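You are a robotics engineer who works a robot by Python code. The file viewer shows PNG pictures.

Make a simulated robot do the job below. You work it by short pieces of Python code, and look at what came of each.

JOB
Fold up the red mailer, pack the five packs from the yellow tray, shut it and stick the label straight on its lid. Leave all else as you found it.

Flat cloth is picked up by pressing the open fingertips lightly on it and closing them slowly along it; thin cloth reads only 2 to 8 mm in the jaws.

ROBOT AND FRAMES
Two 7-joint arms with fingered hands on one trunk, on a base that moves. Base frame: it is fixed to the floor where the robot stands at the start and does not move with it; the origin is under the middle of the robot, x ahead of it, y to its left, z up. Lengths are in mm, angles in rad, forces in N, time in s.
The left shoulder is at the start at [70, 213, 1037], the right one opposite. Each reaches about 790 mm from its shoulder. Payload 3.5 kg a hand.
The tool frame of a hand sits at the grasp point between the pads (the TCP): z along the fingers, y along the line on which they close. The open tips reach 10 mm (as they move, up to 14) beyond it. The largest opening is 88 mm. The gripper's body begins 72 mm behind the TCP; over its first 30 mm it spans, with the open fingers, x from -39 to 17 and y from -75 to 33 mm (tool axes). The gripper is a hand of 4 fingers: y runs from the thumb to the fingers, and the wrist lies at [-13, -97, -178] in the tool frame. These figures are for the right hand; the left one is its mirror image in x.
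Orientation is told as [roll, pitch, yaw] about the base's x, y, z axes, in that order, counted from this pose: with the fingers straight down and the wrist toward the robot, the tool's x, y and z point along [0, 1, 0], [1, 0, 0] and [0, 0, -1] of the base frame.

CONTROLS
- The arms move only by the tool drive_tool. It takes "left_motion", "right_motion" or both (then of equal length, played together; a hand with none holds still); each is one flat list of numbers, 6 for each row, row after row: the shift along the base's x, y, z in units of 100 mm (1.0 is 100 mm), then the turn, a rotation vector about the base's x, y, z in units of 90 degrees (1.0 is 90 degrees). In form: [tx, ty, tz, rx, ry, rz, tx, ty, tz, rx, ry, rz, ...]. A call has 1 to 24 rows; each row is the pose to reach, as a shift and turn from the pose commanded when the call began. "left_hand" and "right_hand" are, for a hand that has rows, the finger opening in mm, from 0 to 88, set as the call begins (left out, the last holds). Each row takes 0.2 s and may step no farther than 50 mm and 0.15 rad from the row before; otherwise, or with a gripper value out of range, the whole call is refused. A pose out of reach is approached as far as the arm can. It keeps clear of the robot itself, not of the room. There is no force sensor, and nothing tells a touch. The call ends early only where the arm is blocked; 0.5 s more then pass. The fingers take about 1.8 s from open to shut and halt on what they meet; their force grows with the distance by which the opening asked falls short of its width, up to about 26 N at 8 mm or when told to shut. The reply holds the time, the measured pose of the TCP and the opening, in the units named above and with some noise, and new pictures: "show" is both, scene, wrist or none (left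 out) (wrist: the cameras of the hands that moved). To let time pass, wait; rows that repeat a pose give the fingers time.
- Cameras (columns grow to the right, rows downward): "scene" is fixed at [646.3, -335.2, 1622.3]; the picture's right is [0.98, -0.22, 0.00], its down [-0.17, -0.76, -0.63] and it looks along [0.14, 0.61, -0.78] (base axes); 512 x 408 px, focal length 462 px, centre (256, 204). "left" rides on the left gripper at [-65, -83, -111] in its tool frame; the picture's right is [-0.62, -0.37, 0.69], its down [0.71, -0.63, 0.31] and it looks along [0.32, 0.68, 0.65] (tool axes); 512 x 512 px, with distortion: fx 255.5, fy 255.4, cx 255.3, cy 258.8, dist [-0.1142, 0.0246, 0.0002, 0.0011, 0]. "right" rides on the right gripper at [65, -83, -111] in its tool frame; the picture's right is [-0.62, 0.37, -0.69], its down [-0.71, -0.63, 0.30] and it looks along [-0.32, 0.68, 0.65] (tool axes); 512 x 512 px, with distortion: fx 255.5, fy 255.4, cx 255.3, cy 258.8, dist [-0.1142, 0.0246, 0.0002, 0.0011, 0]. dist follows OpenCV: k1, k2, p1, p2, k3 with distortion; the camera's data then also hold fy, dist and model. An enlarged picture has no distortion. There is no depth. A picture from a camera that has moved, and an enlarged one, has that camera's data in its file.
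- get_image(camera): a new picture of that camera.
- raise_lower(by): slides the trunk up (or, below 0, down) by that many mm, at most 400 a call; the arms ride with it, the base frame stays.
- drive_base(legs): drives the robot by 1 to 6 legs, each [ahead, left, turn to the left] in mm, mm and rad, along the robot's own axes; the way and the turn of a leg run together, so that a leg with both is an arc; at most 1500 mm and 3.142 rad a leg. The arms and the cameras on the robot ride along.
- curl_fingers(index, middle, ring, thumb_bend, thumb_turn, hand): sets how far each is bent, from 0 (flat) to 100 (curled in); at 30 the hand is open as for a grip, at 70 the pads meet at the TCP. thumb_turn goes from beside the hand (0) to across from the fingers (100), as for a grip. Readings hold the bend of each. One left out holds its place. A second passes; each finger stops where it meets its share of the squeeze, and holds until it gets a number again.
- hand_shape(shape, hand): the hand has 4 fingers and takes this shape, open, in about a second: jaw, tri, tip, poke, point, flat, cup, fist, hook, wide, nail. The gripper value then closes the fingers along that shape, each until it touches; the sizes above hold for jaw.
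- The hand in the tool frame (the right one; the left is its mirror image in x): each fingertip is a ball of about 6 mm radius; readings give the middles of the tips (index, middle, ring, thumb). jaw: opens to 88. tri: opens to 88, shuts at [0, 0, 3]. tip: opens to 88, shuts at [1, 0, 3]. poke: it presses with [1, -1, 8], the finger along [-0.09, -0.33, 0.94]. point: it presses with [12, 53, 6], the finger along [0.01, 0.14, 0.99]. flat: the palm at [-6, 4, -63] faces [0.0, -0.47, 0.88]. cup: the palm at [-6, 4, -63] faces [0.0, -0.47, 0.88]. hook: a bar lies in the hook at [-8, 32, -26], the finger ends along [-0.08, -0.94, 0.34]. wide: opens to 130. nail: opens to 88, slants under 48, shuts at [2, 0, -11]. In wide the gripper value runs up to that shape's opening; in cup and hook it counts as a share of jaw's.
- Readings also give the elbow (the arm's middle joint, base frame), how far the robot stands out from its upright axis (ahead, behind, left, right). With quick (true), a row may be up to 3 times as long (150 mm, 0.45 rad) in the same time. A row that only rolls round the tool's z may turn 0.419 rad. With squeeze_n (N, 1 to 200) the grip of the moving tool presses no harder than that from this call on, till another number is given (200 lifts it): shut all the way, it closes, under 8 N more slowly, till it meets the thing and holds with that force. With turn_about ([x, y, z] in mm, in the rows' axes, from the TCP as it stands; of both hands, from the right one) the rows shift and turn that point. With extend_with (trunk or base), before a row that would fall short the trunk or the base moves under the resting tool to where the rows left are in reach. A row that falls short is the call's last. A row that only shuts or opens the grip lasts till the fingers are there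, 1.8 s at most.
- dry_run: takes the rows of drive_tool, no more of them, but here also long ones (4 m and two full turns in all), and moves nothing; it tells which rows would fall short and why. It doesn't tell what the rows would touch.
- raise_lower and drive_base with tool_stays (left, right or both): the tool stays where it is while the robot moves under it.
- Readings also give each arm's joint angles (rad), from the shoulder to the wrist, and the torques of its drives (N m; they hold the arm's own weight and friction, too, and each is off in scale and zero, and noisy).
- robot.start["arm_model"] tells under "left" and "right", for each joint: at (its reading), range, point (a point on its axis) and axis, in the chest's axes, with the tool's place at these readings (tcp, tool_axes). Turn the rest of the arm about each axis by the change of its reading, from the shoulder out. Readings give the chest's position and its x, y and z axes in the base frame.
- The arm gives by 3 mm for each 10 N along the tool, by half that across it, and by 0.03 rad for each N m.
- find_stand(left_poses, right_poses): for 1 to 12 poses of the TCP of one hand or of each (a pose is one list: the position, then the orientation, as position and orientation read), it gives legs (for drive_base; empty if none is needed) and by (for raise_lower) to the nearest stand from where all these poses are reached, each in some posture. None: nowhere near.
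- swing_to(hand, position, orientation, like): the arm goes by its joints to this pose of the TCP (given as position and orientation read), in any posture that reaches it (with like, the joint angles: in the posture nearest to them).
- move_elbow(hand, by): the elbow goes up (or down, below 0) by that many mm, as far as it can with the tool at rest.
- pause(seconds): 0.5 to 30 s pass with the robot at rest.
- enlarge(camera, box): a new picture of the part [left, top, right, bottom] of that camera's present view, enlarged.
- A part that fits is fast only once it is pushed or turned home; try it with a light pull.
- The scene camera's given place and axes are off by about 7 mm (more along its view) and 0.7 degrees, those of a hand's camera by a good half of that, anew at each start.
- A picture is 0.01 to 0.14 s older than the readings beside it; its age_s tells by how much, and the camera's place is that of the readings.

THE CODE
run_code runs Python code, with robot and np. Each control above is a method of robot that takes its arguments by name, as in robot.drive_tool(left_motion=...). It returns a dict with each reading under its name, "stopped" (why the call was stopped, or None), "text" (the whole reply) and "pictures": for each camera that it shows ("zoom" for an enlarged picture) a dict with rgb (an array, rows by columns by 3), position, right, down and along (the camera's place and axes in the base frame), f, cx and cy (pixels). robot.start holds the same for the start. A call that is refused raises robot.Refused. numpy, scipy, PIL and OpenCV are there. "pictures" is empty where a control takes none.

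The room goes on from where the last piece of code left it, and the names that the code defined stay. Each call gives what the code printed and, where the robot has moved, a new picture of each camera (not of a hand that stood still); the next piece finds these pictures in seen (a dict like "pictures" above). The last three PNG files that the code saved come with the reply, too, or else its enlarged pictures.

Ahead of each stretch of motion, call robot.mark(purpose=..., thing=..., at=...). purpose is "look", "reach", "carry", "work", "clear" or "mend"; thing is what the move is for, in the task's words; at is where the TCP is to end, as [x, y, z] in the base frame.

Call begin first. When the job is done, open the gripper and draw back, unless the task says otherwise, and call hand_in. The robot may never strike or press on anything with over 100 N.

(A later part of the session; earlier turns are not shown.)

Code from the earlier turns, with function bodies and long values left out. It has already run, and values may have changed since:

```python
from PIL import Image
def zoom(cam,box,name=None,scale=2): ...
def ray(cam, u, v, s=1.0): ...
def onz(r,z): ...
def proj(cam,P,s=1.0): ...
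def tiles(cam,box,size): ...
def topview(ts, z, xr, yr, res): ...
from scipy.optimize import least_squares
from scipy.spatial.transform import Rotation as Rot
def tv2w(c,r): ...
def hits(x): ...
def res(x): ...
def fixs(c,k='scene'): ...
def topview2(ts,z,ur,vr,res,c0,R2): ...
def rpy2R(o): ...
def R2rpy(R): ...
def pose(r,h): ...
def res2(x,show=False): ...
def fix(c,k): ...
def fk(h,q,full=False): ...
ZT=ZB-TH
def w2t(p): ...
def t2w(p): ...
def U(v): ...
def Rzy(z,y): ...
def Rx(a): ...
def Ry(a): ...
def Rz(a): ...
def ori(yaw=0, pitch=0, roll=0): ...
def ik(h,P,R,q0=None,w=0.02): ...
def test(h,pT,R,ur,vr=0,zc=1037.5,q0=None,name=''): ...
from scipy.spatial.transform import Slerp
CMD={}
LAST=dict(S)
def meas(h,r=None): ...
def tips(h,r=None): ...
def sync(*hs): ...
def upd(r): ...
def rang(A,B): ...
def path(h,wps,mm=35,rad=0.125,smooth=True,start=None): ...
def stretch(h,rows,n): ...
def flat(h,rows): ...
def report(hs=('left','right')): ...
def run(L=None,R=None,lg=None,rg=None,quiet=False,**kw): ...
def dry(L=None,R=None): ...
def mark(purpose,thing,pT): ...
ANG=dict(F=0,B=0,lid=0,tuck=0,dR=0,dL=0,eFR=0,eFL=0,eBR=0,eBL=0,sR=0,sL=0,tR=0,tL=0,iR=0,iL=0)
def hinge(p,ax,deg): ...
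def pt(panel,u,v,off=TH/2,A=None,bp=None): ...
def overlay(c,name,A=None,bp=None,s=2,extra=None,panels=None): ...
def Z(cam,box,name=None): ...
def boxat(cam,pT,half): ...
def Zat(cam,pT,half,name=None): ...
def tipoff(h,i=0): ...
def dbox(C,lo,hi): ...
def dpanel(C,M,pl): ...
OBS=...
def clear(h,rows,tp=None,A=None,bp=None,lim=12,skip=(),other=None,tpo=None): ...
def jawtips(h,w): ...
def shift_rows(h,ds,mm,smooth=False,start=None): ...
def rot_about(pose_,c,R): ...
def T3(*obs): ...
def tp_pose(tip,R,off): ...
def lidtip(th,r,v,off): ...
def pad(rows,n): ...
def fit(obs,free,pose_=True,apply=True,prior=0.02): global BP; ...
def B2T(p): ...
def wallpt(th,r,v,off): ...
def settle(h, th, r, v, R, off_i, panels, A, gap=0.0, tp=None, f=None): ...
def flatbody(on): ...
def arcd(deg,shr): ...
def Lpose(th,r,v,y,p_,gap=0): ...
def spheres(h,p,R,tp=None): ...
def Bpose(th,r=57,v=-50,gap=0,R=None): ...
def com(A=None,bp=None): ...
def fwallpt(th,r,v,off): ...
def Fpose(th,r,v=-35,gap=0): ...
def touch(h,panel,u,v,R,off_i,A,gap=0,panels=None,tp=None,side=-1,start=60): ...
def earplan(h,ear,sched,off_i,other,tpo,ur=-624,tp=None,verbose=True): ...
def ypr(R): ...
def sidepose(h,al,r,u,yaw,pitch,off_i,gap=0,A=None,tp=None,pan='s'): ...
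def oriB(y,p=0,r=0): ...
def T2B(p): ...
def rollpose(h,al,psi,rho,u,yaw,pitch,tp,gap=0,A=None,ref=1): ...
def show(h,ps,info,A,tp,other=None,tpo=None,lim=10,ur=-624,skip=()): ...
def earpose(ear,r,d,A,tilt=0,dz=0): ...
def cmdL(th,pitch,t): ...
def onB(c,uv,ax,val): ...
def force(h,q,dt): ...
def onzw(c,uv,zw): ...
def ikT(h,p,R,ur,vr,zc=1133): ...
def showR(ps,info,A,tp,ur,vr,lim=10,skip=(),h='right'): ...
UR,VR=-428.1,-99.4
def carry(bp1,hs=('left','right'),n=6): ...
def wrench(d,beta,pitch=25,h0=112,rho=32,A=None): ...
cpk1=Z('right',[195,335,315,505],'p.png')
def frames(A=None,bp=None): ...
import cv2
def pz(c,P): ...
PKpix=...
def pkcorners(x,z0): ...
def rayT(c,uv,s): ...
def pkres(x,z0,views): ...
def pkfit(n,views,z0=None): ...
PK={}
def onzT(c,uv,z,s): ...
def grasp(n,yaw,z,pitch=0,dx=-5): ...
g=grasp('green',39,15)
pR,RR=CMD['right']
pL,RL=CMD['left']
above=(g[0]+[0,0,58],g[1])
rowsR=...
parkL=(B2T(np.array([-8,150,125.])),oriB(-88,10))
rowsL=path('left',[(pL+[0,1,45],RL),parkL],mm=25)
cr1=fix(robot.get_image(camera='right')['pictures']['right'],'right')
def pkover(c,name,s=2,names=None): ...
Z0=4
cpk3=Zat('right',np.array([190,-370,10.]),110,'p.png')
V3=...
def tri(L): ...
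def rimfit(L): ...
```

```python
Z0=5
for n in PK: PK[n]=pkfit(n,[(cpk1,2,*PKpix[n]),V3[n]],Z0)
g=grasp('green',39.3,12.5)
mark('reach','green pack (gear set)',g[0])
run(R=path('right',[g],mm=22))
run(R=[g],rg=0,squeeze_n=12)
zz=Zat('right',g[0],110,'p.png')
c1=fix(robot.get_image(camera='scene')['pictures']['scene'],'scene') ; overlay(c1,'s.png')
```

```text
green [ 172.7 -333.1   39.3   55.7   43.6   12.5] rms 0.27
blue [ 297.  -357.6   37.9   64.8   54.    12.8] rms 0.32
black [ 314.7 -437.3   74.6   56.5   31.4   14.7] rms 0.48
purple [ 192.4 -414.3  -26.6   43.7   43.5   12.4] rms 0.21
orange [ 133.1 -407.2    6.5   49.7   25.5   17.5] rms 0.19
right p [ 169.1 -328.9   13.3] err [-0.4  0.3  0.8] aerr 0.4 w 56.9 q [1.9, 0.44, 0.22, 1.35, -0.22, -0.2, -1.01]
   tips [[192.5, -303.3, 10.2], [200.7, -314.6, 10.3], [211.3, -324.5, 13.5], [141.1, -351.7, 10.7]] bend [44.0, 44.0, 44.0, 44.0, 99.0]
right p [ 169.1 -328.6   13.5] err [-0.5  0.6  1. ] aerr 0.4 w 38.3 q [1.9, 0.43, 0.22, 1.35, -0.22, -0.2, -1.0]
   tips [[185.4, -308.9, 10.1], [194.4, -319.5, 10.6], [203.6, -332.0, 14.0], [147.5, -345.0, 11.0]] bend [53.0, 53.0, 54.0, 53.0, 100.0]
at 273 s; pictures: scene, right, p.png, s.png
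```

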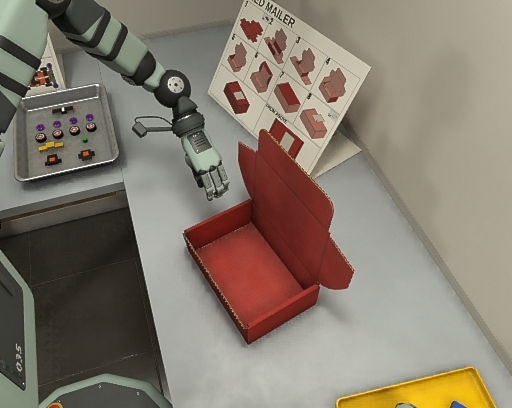

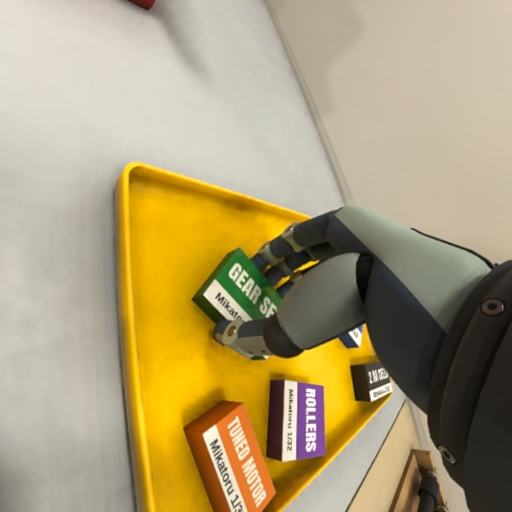

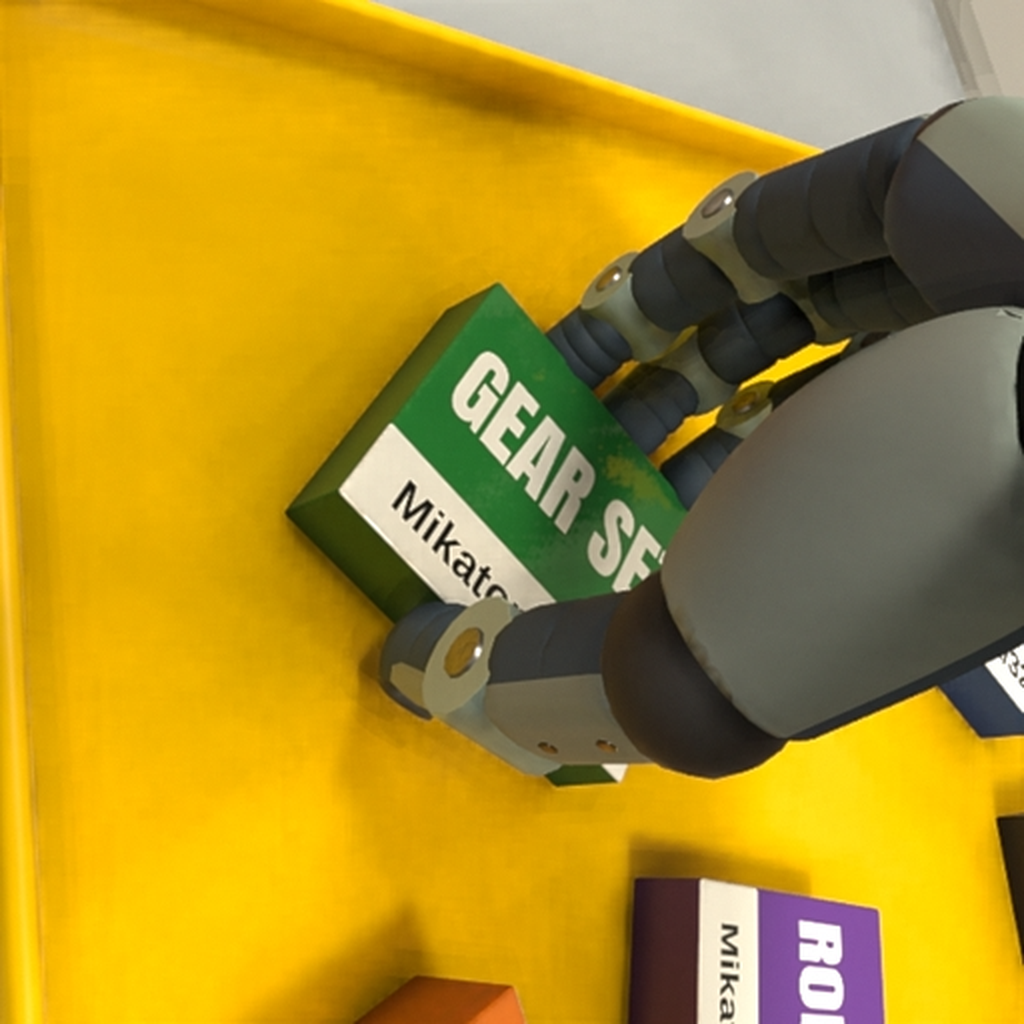

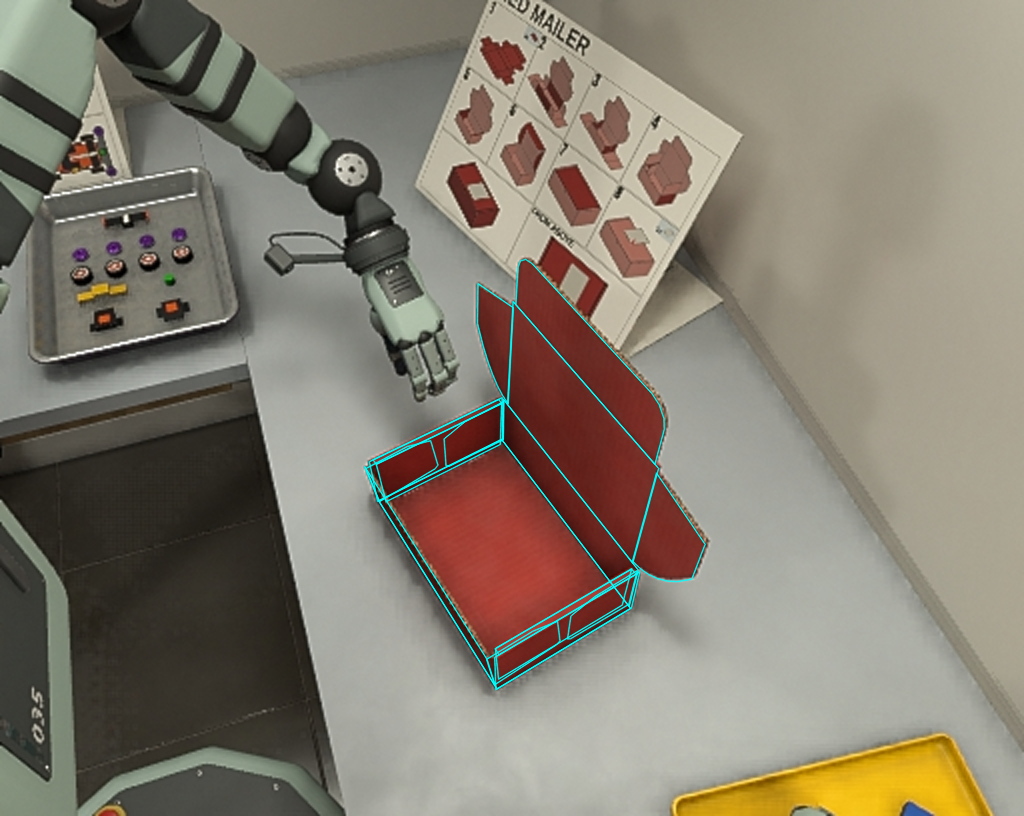

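```python
def topl(u,v,z,rel=0,dx=-5,pitch=0): return tp_pose(B2T(np.array([u,v,z],float)),oriB(rel,pitch),np.array([dx,0,0.]))
def carry_path(pl,zc=104,via=(-2,-165)):
    p0,R0_=CMD['right'];sl=Slerp([0,1],Rot.from_matrix([R0_,pl[1]]))
    pv=B2T(np.array([via[0],via[1],zc],float));pB=T2B(pl[0])
    W=[(p0+[0,0,30],R0_),(p0*0.72+pv*0.28+[0,0,45],sl(0.25).as_matrix()),(pv,sl(0.8).as_matrix())]
    W+=[(B2T(np.array([pB[0]-2,max(pB[1]-28,-62),zc-12])),pl[1]),(pl[0]+[0,0,26],pl[1])]
    return W
def go_place(pl,zc=104,dry_=False,w=44,pitchcheck=True):
    W=carry_path(pl,zc)
    rows=path('right',W,mm=42,rad=0.13);rows+=path('right',[pl],mm=13,start=rows[-1])
    clear('right',path('right',W+[pl],mm=10)[3:],tp=jawtips('right',w),lim=14,other=CMD['left'],skip=('base','table'))
    return rows
pl=topl(8,60,10.5)
rows=go_place(pl);print(len(rows),ikT('right',*pl,UR,VR));print(np.array([T2B(r[0]) for r in rows]).round())
```

```text
right 53 rows; near: {}
15 0/0.00
[[  38. -377.   50.]
 [  31. -342.   75.]
 [  24. -303.   87.]
 [  15. -264.   95.]
 [   6. -224.  101.]
 [  -1. -183.  104.]
 [  -3. -143.  104.]
 [  -2.  -98.  103.]
 [   0.  -52.  101.]
 [   3.  -10.   98.]
 [   5.   25.   94.]
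 [   7.   49.   81.]
 [   8.   65.   36.]
 [   8.   65.   23.]
 [   8.   65.   10.]]
at 273 s; pictures: none, as the robot has not moved
```

```python
dry(R=rows)
for v in (60,30,0,-60):
    print(v,[(rel,ikT('right',*topl(8,v,10.5,rel),UR,VR)) for rel in (0,15,30,90)])
q,e,a,m=ik('right',pl[0]-[UR,VR,1133-ZT],pl[1]);print(q.round(2),e,a)
print([j['range'] for j in robot.start['arm_model']['right']['joints']] if 'joints' in robot.start['arm_model']['right'] else robot.start['arm_model']['right'])
```

```text
15 rows: every row is in reach
right fingertips at the last pose, as now bent (base frame): [[746.0, 202.0, 791.0], [750.0, 189.0, 791.0], [755.0, 175.0, 794.0], [698.0, 181.0, 792.0]]
60 [(0, '0/0.00'), (15, '0/0.07'), (30, '0/0.13'), (90, '0/0.06')]
30 [(0, '0/0.06'), (15, '0/0.12'), (30, '0/0.18'), (90, '0/0.13')]
0 [(0, '0/0.12'), (15, '0/0.17'), (30, '0/0.21'), (90, '0/0.19')]
-60 [(0, '0/0.20'), (15, '0/0.26'), (30, '0/0.31'), (90, '0/0.28')]
[ 1.4 -0.4  1.4  1.   1.1  0.7 -0.5] 0.002977256971154219 0.0014549553860436037
{'at': [2.89864, -0.06685, 0.05096, 2.01812, -0.00279, -0.23126, 0.08482], 'range': [[-1.15192, 2.96706], [-0.40143, 2.56563], [-2.56563, 2.56563], [0.03491, 2.51327], [-1.46608, 1.46608], [-2.00713, 2.00713], [-3.00197, 3.00197]], 'point': [[67.2, -145.8, 0.3], [67.2, -213.3, 0.3], [88.2, -207.4, 86.1], [165.3, -192.3, 279.3], [354.5, -186.1, 160.5], [410.3, -184.6, 114.5], [443.6, -184.6, 70.7]], 'axis': [[0.0, -1.0, -0.0004], [0.9713, 0.0001, -0.238], [0.2375, 0.0663, 0.9691], [-0.0654, 0.9965, -0.0522], [-0.6333, -0.0819, -0.7696], [0.0676, -0.9964, 0.0504], [0.6053, 0.0008, -0.796]], 'slides': [False, False, False, False, False, False, False], 'tcp': [507.9, -171.8, -62.9], 'tool_axes': [[-0.0001, 1.0, 0.0009], [1.0, 0.0001, 0.0044], [0.0044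, 0.0009, -1.0]]}
at 273 s; pictures: scene
```

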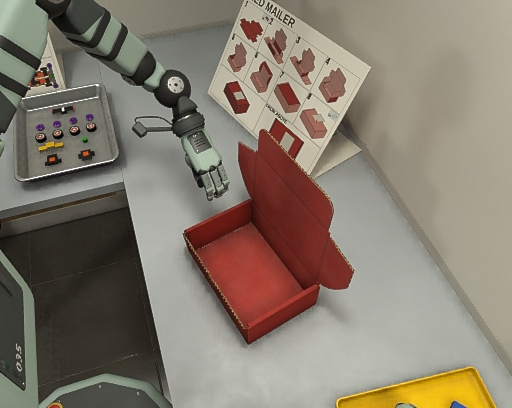

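```python
pl=topl(8,57,10.5)
rows=go_place(pl)
mark('carry','green pack (gear set)',pl[0])
run(R=rows)
zz=Zat('right',pl[0],120,'p.png')
```

```text
right 52 rows; near: {}
right p [41.2 91.2 14.5] err [ 1.8 -1.7  4. ] aerr 0.4 w 37.7 q [1.48, -0.41, 1.28, 1.08, 1.1, 0.58, -0.36]
   tips [[63.2, 101.3, 11.1], [68.0, 88.2, 11.6], [70.0, 74.0, 14.2], [14.6, 85.9, 12.0]] bend [53.0, 53.0, 53.0, 54.0, 100.0]
at 277 s; pictures: scene, right, p.png
```

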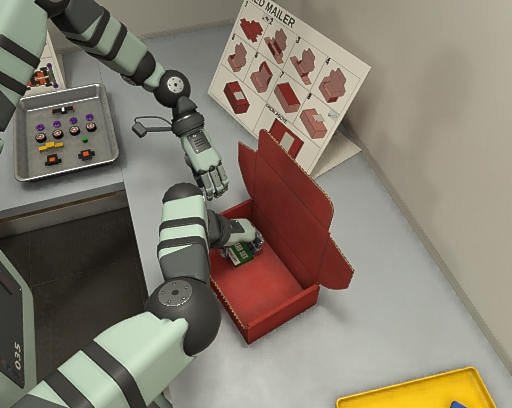

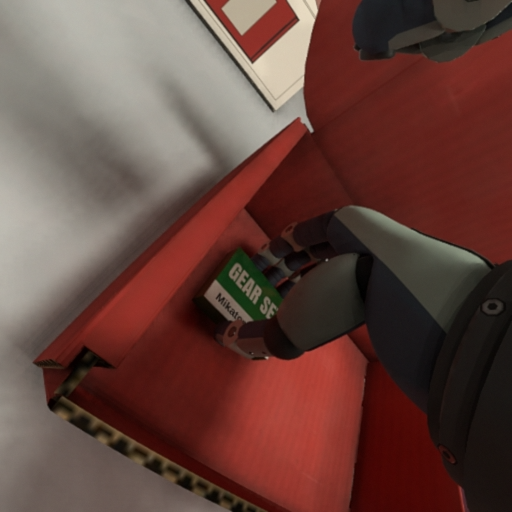

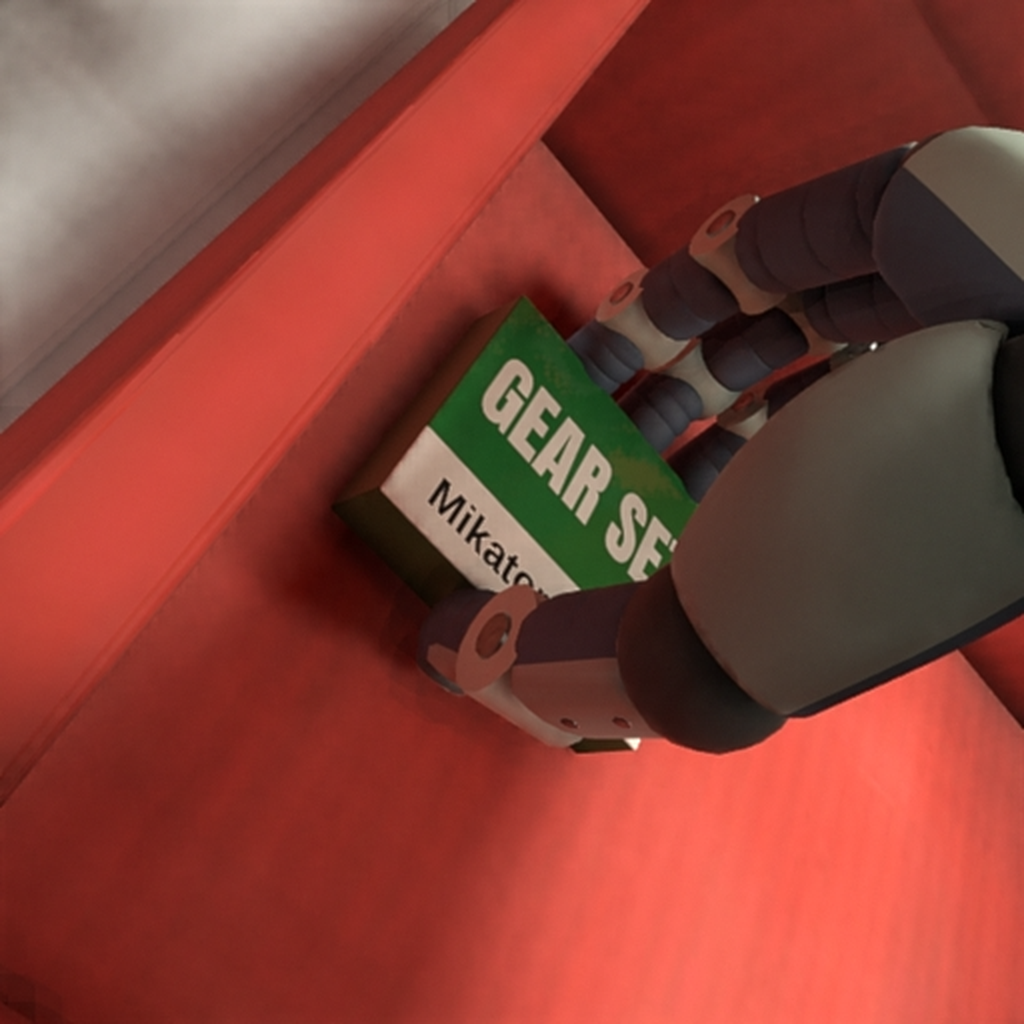

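```python
p0,R0_=CMD['right']
run(R=[(p0+[0,0,-2.5],R0_)],quiet=True)
mark('clear','green pack (gear set)',p0)
run(R=[CMD['right']],rg=56)
print(w2t(np.array(LAST['chest position'])))
for y,pi in [(38,0),(38,8),(38,15),(-52,0),(-52,8)]:
    g=grasp('blue',y,12,pi);print(y,pi,[ikT('right',*g,UR,VR,zc) for zc in (1133,1090,1050)],ikT('right',g[0]+[0,0,55],g[1],UR,VR))
for y,pi in [(75,0),(-15,0),(-15,15),(30,20),(0,30)]:
    g=grasp('black',y,12,pi);print('black',y,pi,[ikT('right',*g,UR,VR,zc) for zc in (1133,1090,1050)])
```

```text
right p [40.3 91.2 12.6] err [ 0.9 -1.7  4.6] aerr 0.3 w 56.9 q [1.47, -0.41, 1.28, 1.08, 1.09, 0.58, -0.36]
   tips [[72.1, 103.7, 8.6], [77.6, 90.6, 10.2], [78.7, 76.9, 12.9], [6.4, 83.9, 10.3]] bend [44.0, 43.0, 45.0, 45.0, 99.0]
[-427.4  -98.2  352.2]
38 0 ['15/0.16', '9/0.16', '5/0.16'] 8/0.16
38 8 ['9/0.16', '3/0.16', '0/0.34'] 1/0.16
38 15 ['6/0.16', '0/0.33', '0/0.46'] 0/0.39
-52 0 ['14/0.16', '7/0.16', '3/0.16'] 6/0.16
-52 8 ['9/0.16', '2/0.16', '0/0.19'] 0/0.17
black 75 0 ['63/0.16', '58/0.16', '54/0.16']
black -15 0 ['13/0.16', '6/0.16', '2/0.16']
black -15 15 ['0/0.55', '0/0.58', '0/0.58']
black 30 20 ['19/0.16', '10/0.16', '4/0.16']
black 0 30 ['0/0.66', '0/0.68', '0/0.69']
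at 279 s; pictures: scene, right
```

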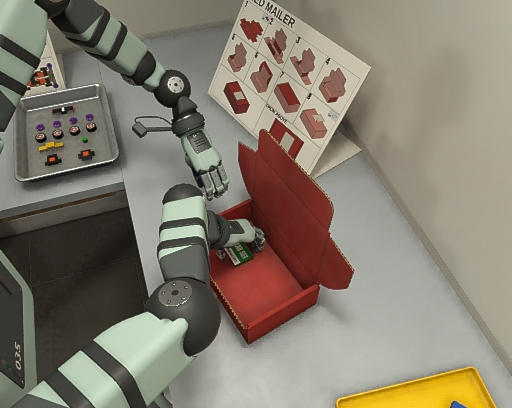

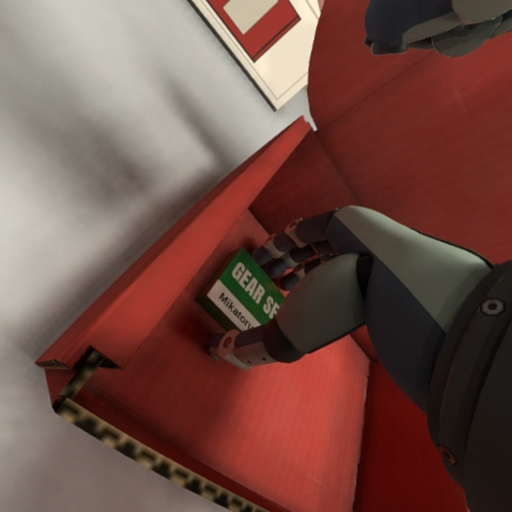

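```python
def ikH(h,p,R,st,zc=1133,full=False):
    Rh=Rz(st[2]);q,e,a,m=ik(h,Rh.T@(np.array(p,float)-[st[0],st[1],zc-ZT]),Rh.T@R)
    return (q,e,a,m) if full else '%.0f/%.2f'%(e,m)
for st in [(-428,-99,14),(-428,-99,22),(-428,-140,22),(-428,-160,28),(-400,-120,18)]:
    print(st,'blue',ikH('right',*grasp('blue',38,12),st),'black',[ikH('right',*grasp('black',y,12),st) for y in (75,45,-15)],'purple',[ikH('right',*grasp('purple',y,12),st) for y in (-26.6,63.4)],'orange',ikH('right',*grasp('orange',6,14),st),
      'place',[ikH('right',*topl(8,v,11),st) for v in (57,-6,-66)],'Lpark',ikH('left',*CMD['left'],st))
```

```text
(-428, -99, 14) blue 0/0.55 black ['42/0.16', '19/0.16', '0/0.71'] purple ['0/0.78', '0/0.79'] orange 0/0.70 place ['0/0.15', '0/0.24', '0/0.33'] Lpark 0/0.59
(-428, -99, 22) blue 0/0.77 black ['34/0.16', '10/0.16', '0/0.91'] purple ['0/0.82', '0/0.79'] orange 0/0.64 place ['0/0.22', '0/0.30', '0/0.40'] Lpark 0/0.60
(-428, -140, 22) blue 0/0.87 black ['26/0.16', '2/0.16', '0/0.96'] purple ['0/0.78', '0/0.77'] orange 0/0.57 place ['0/0.17', '0/0.25', '0/0.34'] Lpark 0/0.55
(-428, -160, 28) blue 0/0.94 black ['17/0.16', '0/0.52', '0/1.05'] purple ['0/0.71', '0/0.76'] orange 0/0.50 place ['0/0.19', '0/0.29', '0/0.34'] Lpark 0/0.61
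(-400, -120, 18) blue 0/0.93 black ['21/0.16', '0/0.42', '0/0.92'] purple ['0/0.72', '0/0.77'] orange 0/0.53 place ['0/0.13', '0/0.24', '0/0.31'] Lpark 0/0.58
at 279 s; pictures: none, as the robot has not moved
```

```python
def grasp(n,yaw,z,pitch=0,dx=-5,roll=0,dy=0):
    R=ori(yaw,pitch,roll);Rf=ori(yaw);p=np.array([PK[n][0],PK[n][1],z])-Rf@np.array([dx,dy,0.]);return (p,R)
for st in [(-428,-99,16),(-428,-99,20)]:
    for ro in (-12,0,12):
        g=grasp('black',75,14,dx=-19,roll=ro);print(st,ro,g[0].round(),(g[1][:,2]).round(2),ikH('right',*g,st))
    print('label',[ (y,pi,ikH('right',(-88,-415,80),ori(y,pi),st)) for y,pi in [(-12,70),(20,70),(45,70),(70,70)]])
```

```text
(-428, -99, 16) -12 [ 296. -432.   14.] [ 0.2 -0.1 -1. ] 15/0.16
(-428, -99, 16) 0 [ 296. -432.   14.] [ 0.  0. -1.] 33/0.16
(-428, -99, 16) 12 [ 296. -432.   14.] [-0.2  0.1 -1. ] 50/0.16
label [(-12, 70, '74/0.00'), (20, 70, '63/0.00'), (45, 70, '52/0.00'), (70, 70, '47/0.00')]
(-428, -99, 20) -12 [ 296. -432.   14.] [ 0.2 -0.1 -1. ] 11/0.16
(-428, -99, 20) 0 [ 296. -432.   14.] [ 0.  0. -1.] 29/0.16
(-428, -99, 20) 12 [ 296. -432.   14.] [-0.2  0.1 -1. ] 46/0.16
label [(-12, 70, '78/0.00'), (20, 70, '69/0.00'), (45, 70, '62/0.00'), (70, 70, '57/0.00')]
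at 279 s; pictures: none, as the robot has not moved
```

```python
for st in [(-428,-99,20),(-410,-120,20),(-410,-140,22),(-420,-150,24)]:
    print(st,[(y,ro,ikH('right',*grasp('black',y,14,dx=-19,roll=ro),st)) for y,ro in [(75,-12),(65,-12),(65,0),(55,0)]],'place',[ikH('right',*topl(8,v,11),st) for v in (57,-6,-66)])
```

```text
(-428, -99, 20) [(75, -12, '11/0.16'), (65, -12, '2/0.16'), (65, 0, '21/0.16'), (55, 0, '13/0.16')] place ['0/0.21', '0/0.29', '0/0.35']
(-410, -120, 20) [(75, -12, '0/0.32'), (65, -12, '0/0.56'), (65, 0, '8/0.16'), (55, 0, '0/0.18')] place ['0/0.16', '0/0.26', '0/0.33']
(-410, -140, 22) [(75, -12, '0/0.50'), (65, -12, '0/0.68'), (65, 0, '3/0.16'), (55, 0, '0/0.48')] place ['0/0.15', '0/0.25', '0/0.32']
(-420, -150, 24) [(75, -12, '0/0.48'), (65, -12, '0/0.65'), (65, 0, '4/0.16'), (55, 0, '0/0.45')] place ['0/0.16', '0/0.25', '0/0.33']
at 279 s; pictures: none, as the robot has not moved
```

```python
def out_path(to,zc=104,via=(-2,-165)):
    p0,R0_=CMD['right'];sl=Slerp([0,1],Rot.from_matrix([R0_,to[1]]));pB=T2B(p0)
    pv=B2T(np.array([via[0],via[1],zc],float))
    W=[(p0+[0,0,28],R0_),(B2T(np.array([pB[0]-4,max(pB[1]-35,-66),zc-14])),R0_),(pv,sl(0.2).as_matrix()),(pv*0.35+to[0]*0.65+[0,0,8],sl(0.8).as_matrix()),to]
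    return W
g=grasp('blue',38,12);hov=(g[0]+[-28,8,62],g[1])
W=out_path(hov);clear('right',path('right',W,mm=10)[2:],tp=jawtips('right',68),lim=14,other=CMD['left'],skip=('base','table'))
rows=path('right',W,mm=44,rad=0.13)
mark('reach','blue pack (slick tyres)',g[0])
run(R=rows[:2],quiet=True) if False else None
run(R=rows,rg=68)
r=upd(robot.drive_base(legs=[[9,-38,float(np.radians(22))]],tool_stays='both'));print(r['stopped']);report()
ch=w2t(np.array(LAST['chest position']));ST=(ch[0],ch[1],np.degrees(LAST['robot x, y, heading'][2])-6.39);print(ST,ch)
cr1=fix(robot.get_image(camera='right')['pictures']['right'],'right');pkover(cr1,'r.png')
cpk4=Zat('right',np.array([315,-430,10.]),60,'p.png')
```

```text
right 56 rows; near: {}
right p [ 265.4 -346.3   75.8] err [-0.5 -0.7  1.8] aerr 0.4 w 67.2 q [1.61, 0.39, 0.97, 0.59, 0.49, -0.63, -1.54]
   tips [[293.0, -318.0, 72.4], [302.0, -329.6, 71.7], [311.3, -340.0, 76.2], [233.4, -371.0, 73.5]] bend [40.0, 39.0, 39.0, 40.0, 99.0]
None
left p [  4.4 174.8 126.2] err [ 0.6 -0.1  1.2] aerr 0.1 w 33.0 q [2.12, 0.35, 0.11, 1.46, -0.74, -0.79, -1.4]
   tips [[5.5, 152.1, 128.0], [19.2, 155.6, 126.4], [32.7, 160.0, 130.3], [-1.7, 196.6, 120.3]] bend [55.0, 56.0, 56.0, 55.0, 100.0]
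right p [ 265.5 -343.1   75.7] err [-0.5  2.5  1.7] aerr 0.5 w 67.2 q [1.88, 1.19, 0.95, 1.36, 0.6, -0.22, -1.56]
   tips [[292.9, -314.6, 72.2], [301.9, -326.1, 71.6], [311.3, -336.5, 76.2], [233.6, -368.0, 73.5]] bend [40.0, 39.0, 39.0, 40.0, 99.0]
(np.float64(-411.9734263554891), np.float64(-135.78680993228787), np.float64(21.91411507946267)) [-412.  -135.8  349.2]
at 287 s; pictures: scene, right, r.png, p.png
```

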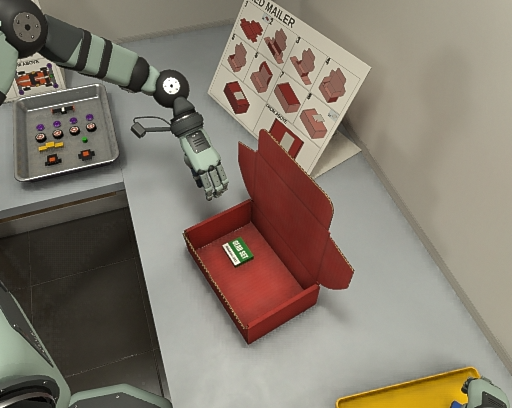

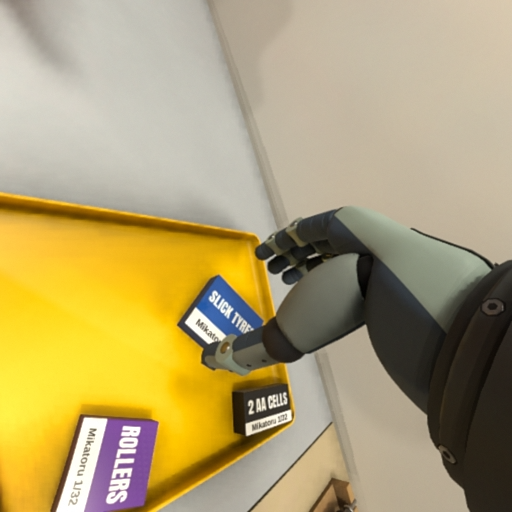

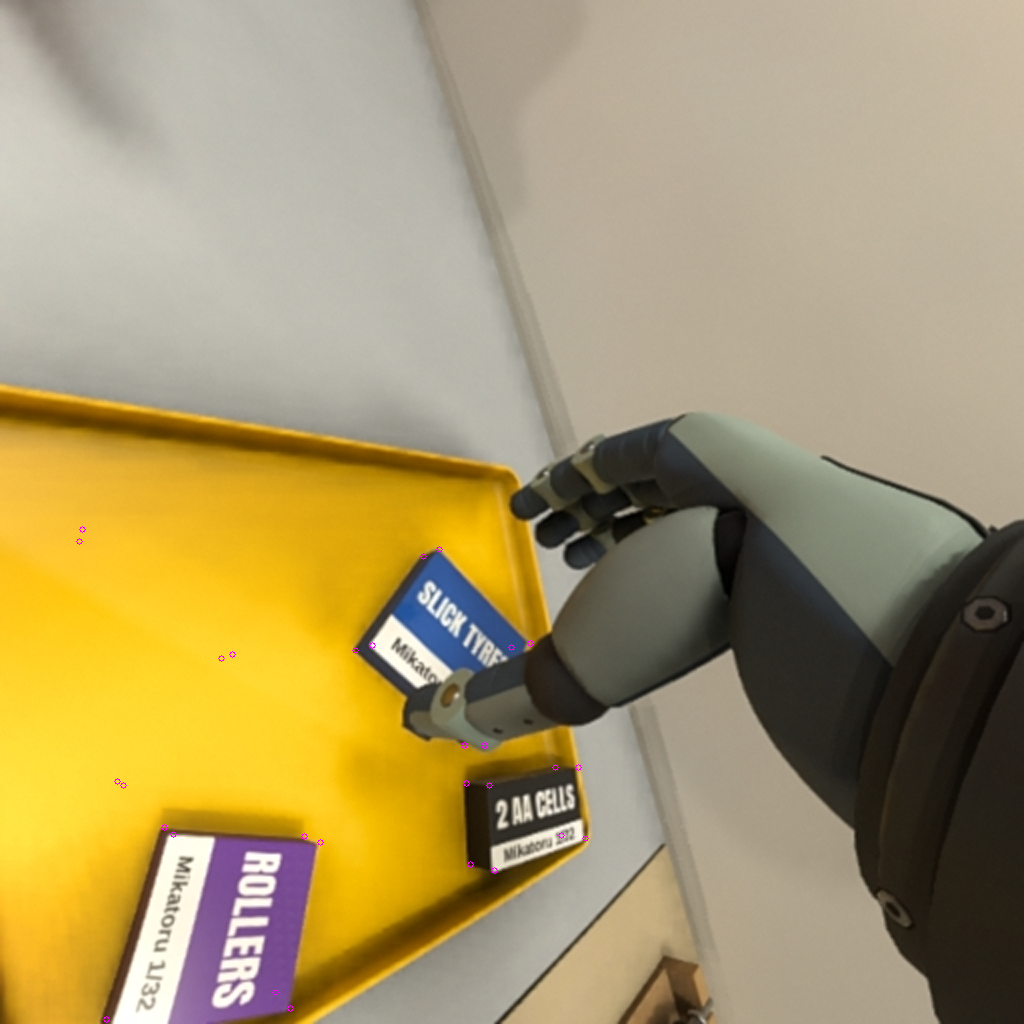

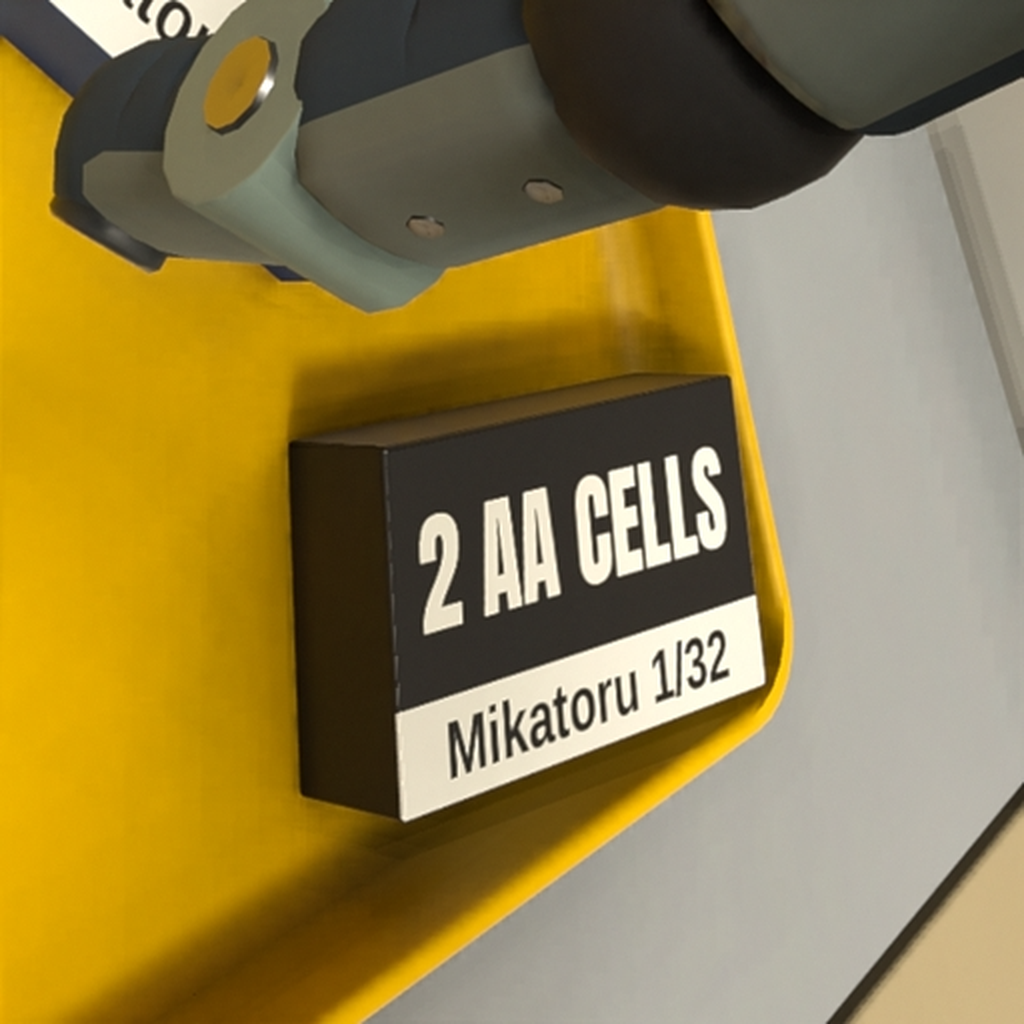

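```python
sync('left');CMD['right']=(meas('right')[0]-[0,0,1.5],CMD['right'][1])
g=grasp('blue',38,12.5)
mark('reach','blue pack (slick tyres)',g[0])
rows=path('right',[(g[0]+[-2,1,26],g[1]),g],mm=22)
run(R=rows,quiet=True)
run(R=[g],rg=0,squeeze_n=12)
zz=Zat('right',g[0],130,'p.png')
```

```text
right p [ 295.7 -353.3   15.3] err [1.8 0.3 2.8] aerr 0.5 w 48.2 q [1.64, 1.05, 0.93, 1.08, 0.38, -0.34, -1.53]
   tips [[316.2, -330.4, 12.4], [325.4, -343.4, 12.3], [333.1, -353.4, 14.1], [269.9, -372.6, 13.4]] bend [48.0, 48.0, 49.0, 49.0, 99.0]
at 290 s; pictures: scene, right, p.png
```

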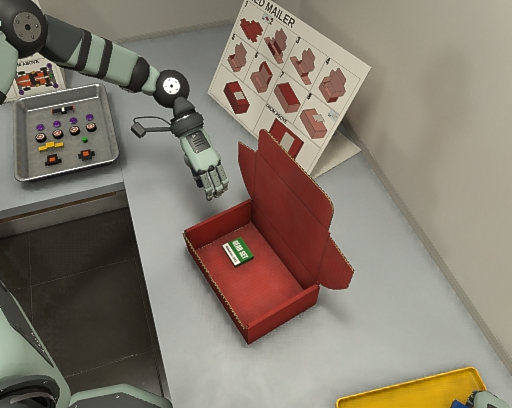

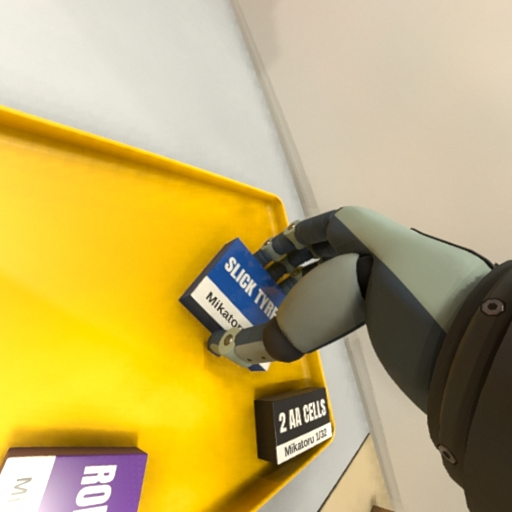

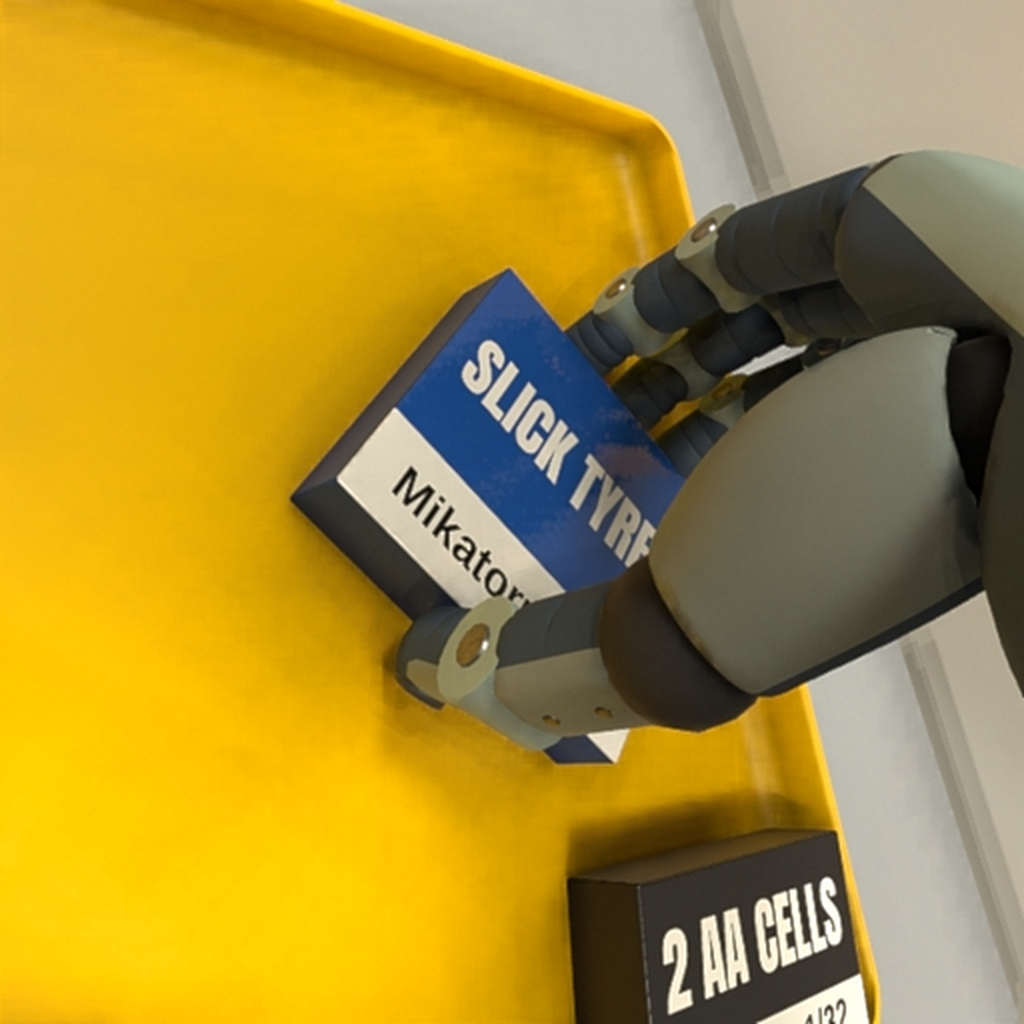

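```python
pl=topl(8,-9,9.8)
rows=go_place(pl,w=54)
mark('carry','blue pack (slick tyres)',pl[0])
run(R=rows)
zz=Zat('right',pl[0],130,'p.png')
```

```text
right 55 rows; near: {}
right p [55.3 31.6 19.9] err [ 0.8  3.  10.1] aerr 0.7 w 47.5 q [1.79, 0.01, 0.95, 1.71, 1.1, 0.5, 0.29]
   tips [[82.2, 43.6, 16.9], [87.2, 29.7, 16.3], [88.5, 15.8, 20.2], [25.7, 23.6, 16.4]] bend [49.0, 48.0, 50.0, 48.0, 100.0]
at 294 s; pictures: scene, right, p.png
```

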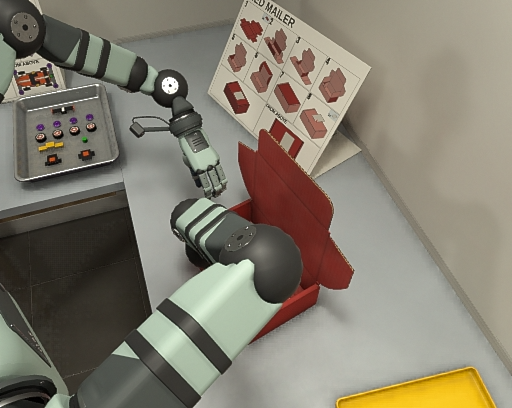

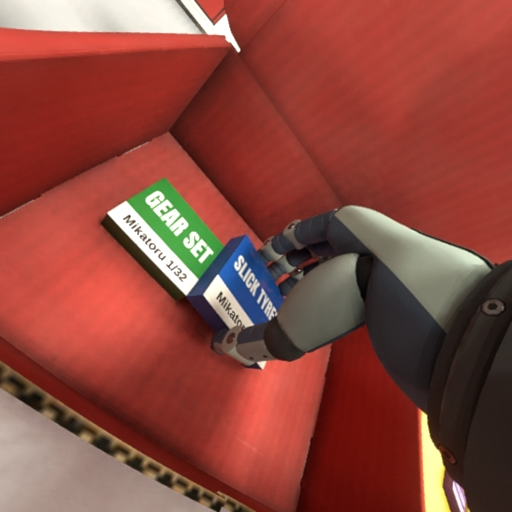

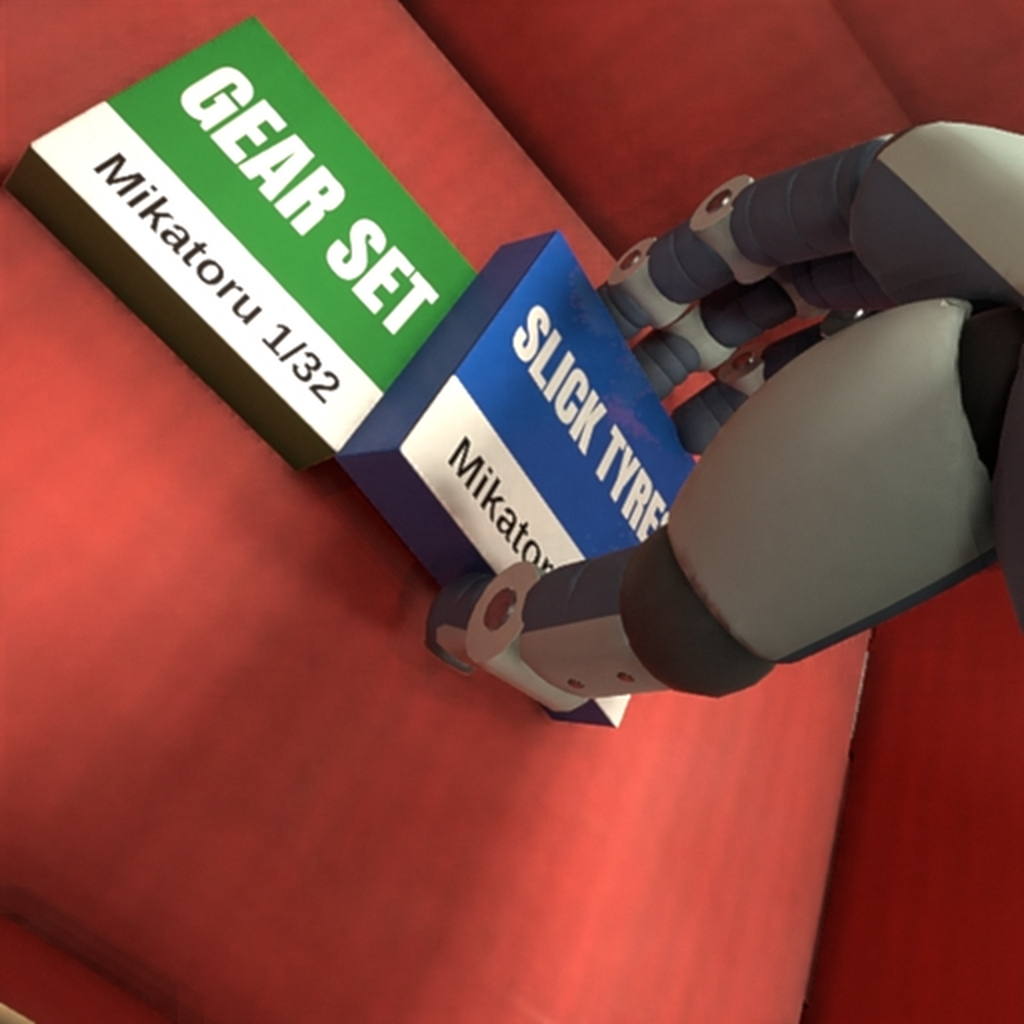

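```python
for uv in [(255,16),(28,148),(338,452),(476,272)]: print(T2B(onzT(zz,uv,14.7,2)).round(1))
pl2=topl(8,-18,10.5)
rows=path('right',[(topl(8,-11,17)[0],pl[1]),(topl(8,-18,16)[0],pl[1]),pl2],mm=7)
mark('mend','blue pack (slick tyres)',pl2[0])
run(R=rows)
zz=Zat('right',pl[0],130,'p.png')
```

```text
[31.8 83.7 14.7]
[-13.2  84.9  14.7]
[-14.1  28.6  14.7]
[30.2 28.7 14.7]
right p [56.5 23.4 14.4] err [-0.1  3.6  3.9] aerr 0.5 w 46.5 q [1.79, 0.03, 0.93, 1.74, 1.09, 0.52, 0.3]
   tips [[84.5, 35.2, 12.3], [87.4, 22.0, 11.6], [89.8, 8.3, 14.8], [26.0, 17.0, 12.1]] bend [49.0, 49.0, 50.0, 51.0, 99.0]
at 295 s; pictures: scene, right, p.png
```

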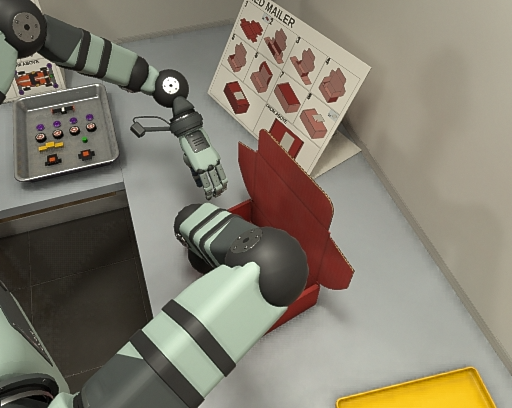

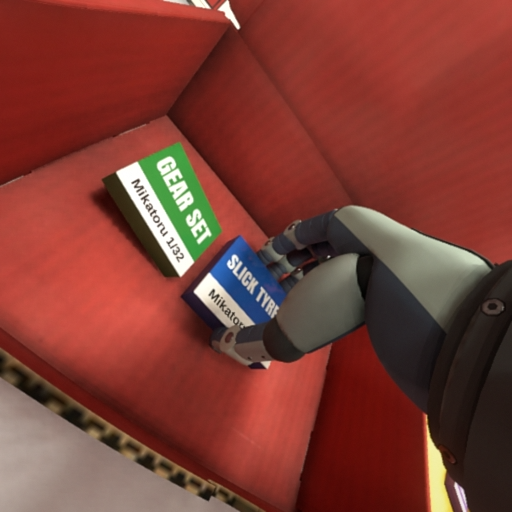

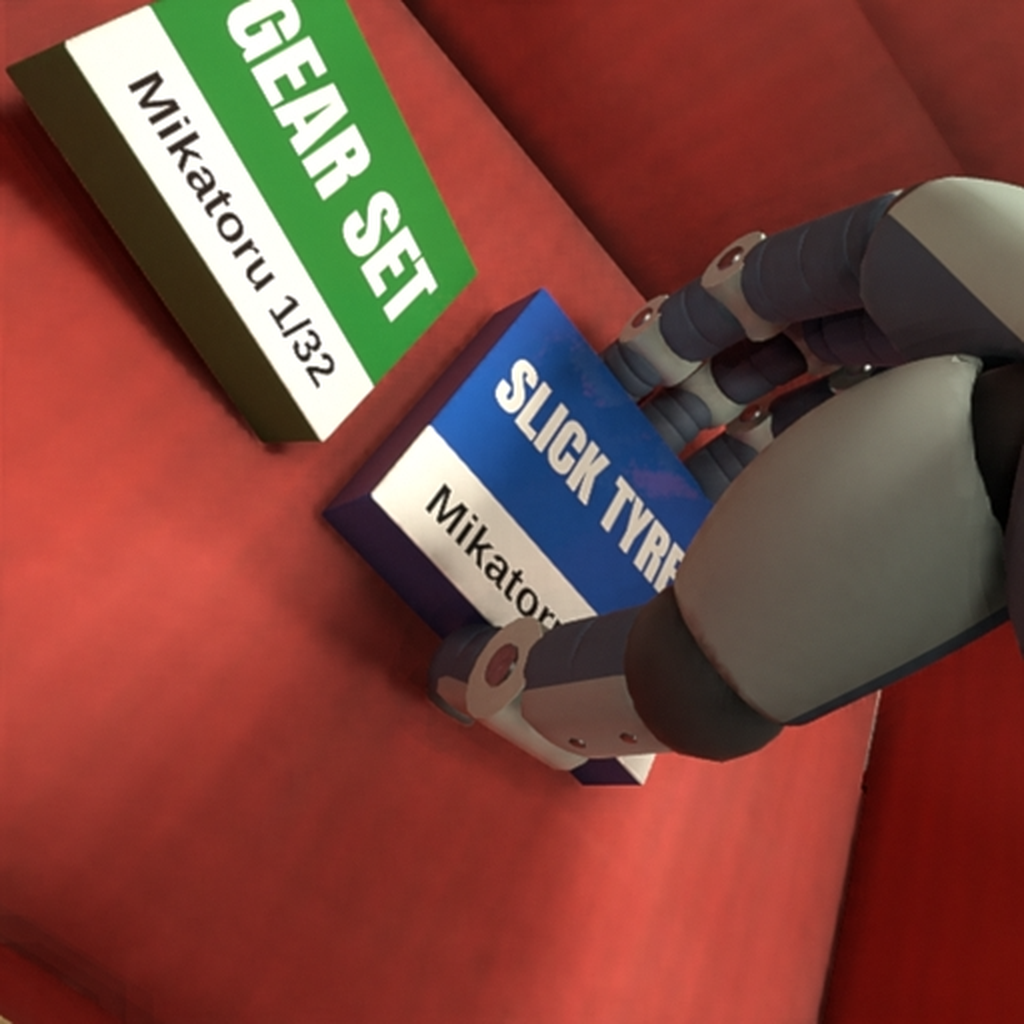

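```python
mark('clear','blue pack (slick tyres)',pl2[0])
run(R=[CMD['right']],rg=66)
zz=Zat('right',pl[0],190,'p.png')
```

```text
right p [57.6 22.5 13.1] err [1.  2.6 2.6] aerr 0.5 w 64.9 q [1.79, 0.03, 0.93, 1.75, 1.09, 0.52, 0.3]
   tips [[93.7, 36.8, 11.0], [96.6, 23.6, 9.9], [102.1, 9.7, 12.7], [18.1, 12.8, 10.8]] bend [40.0, 40.0, 40.0, 40.0, 99.0]
at 297 s; pictures: scene, right, p.png
```

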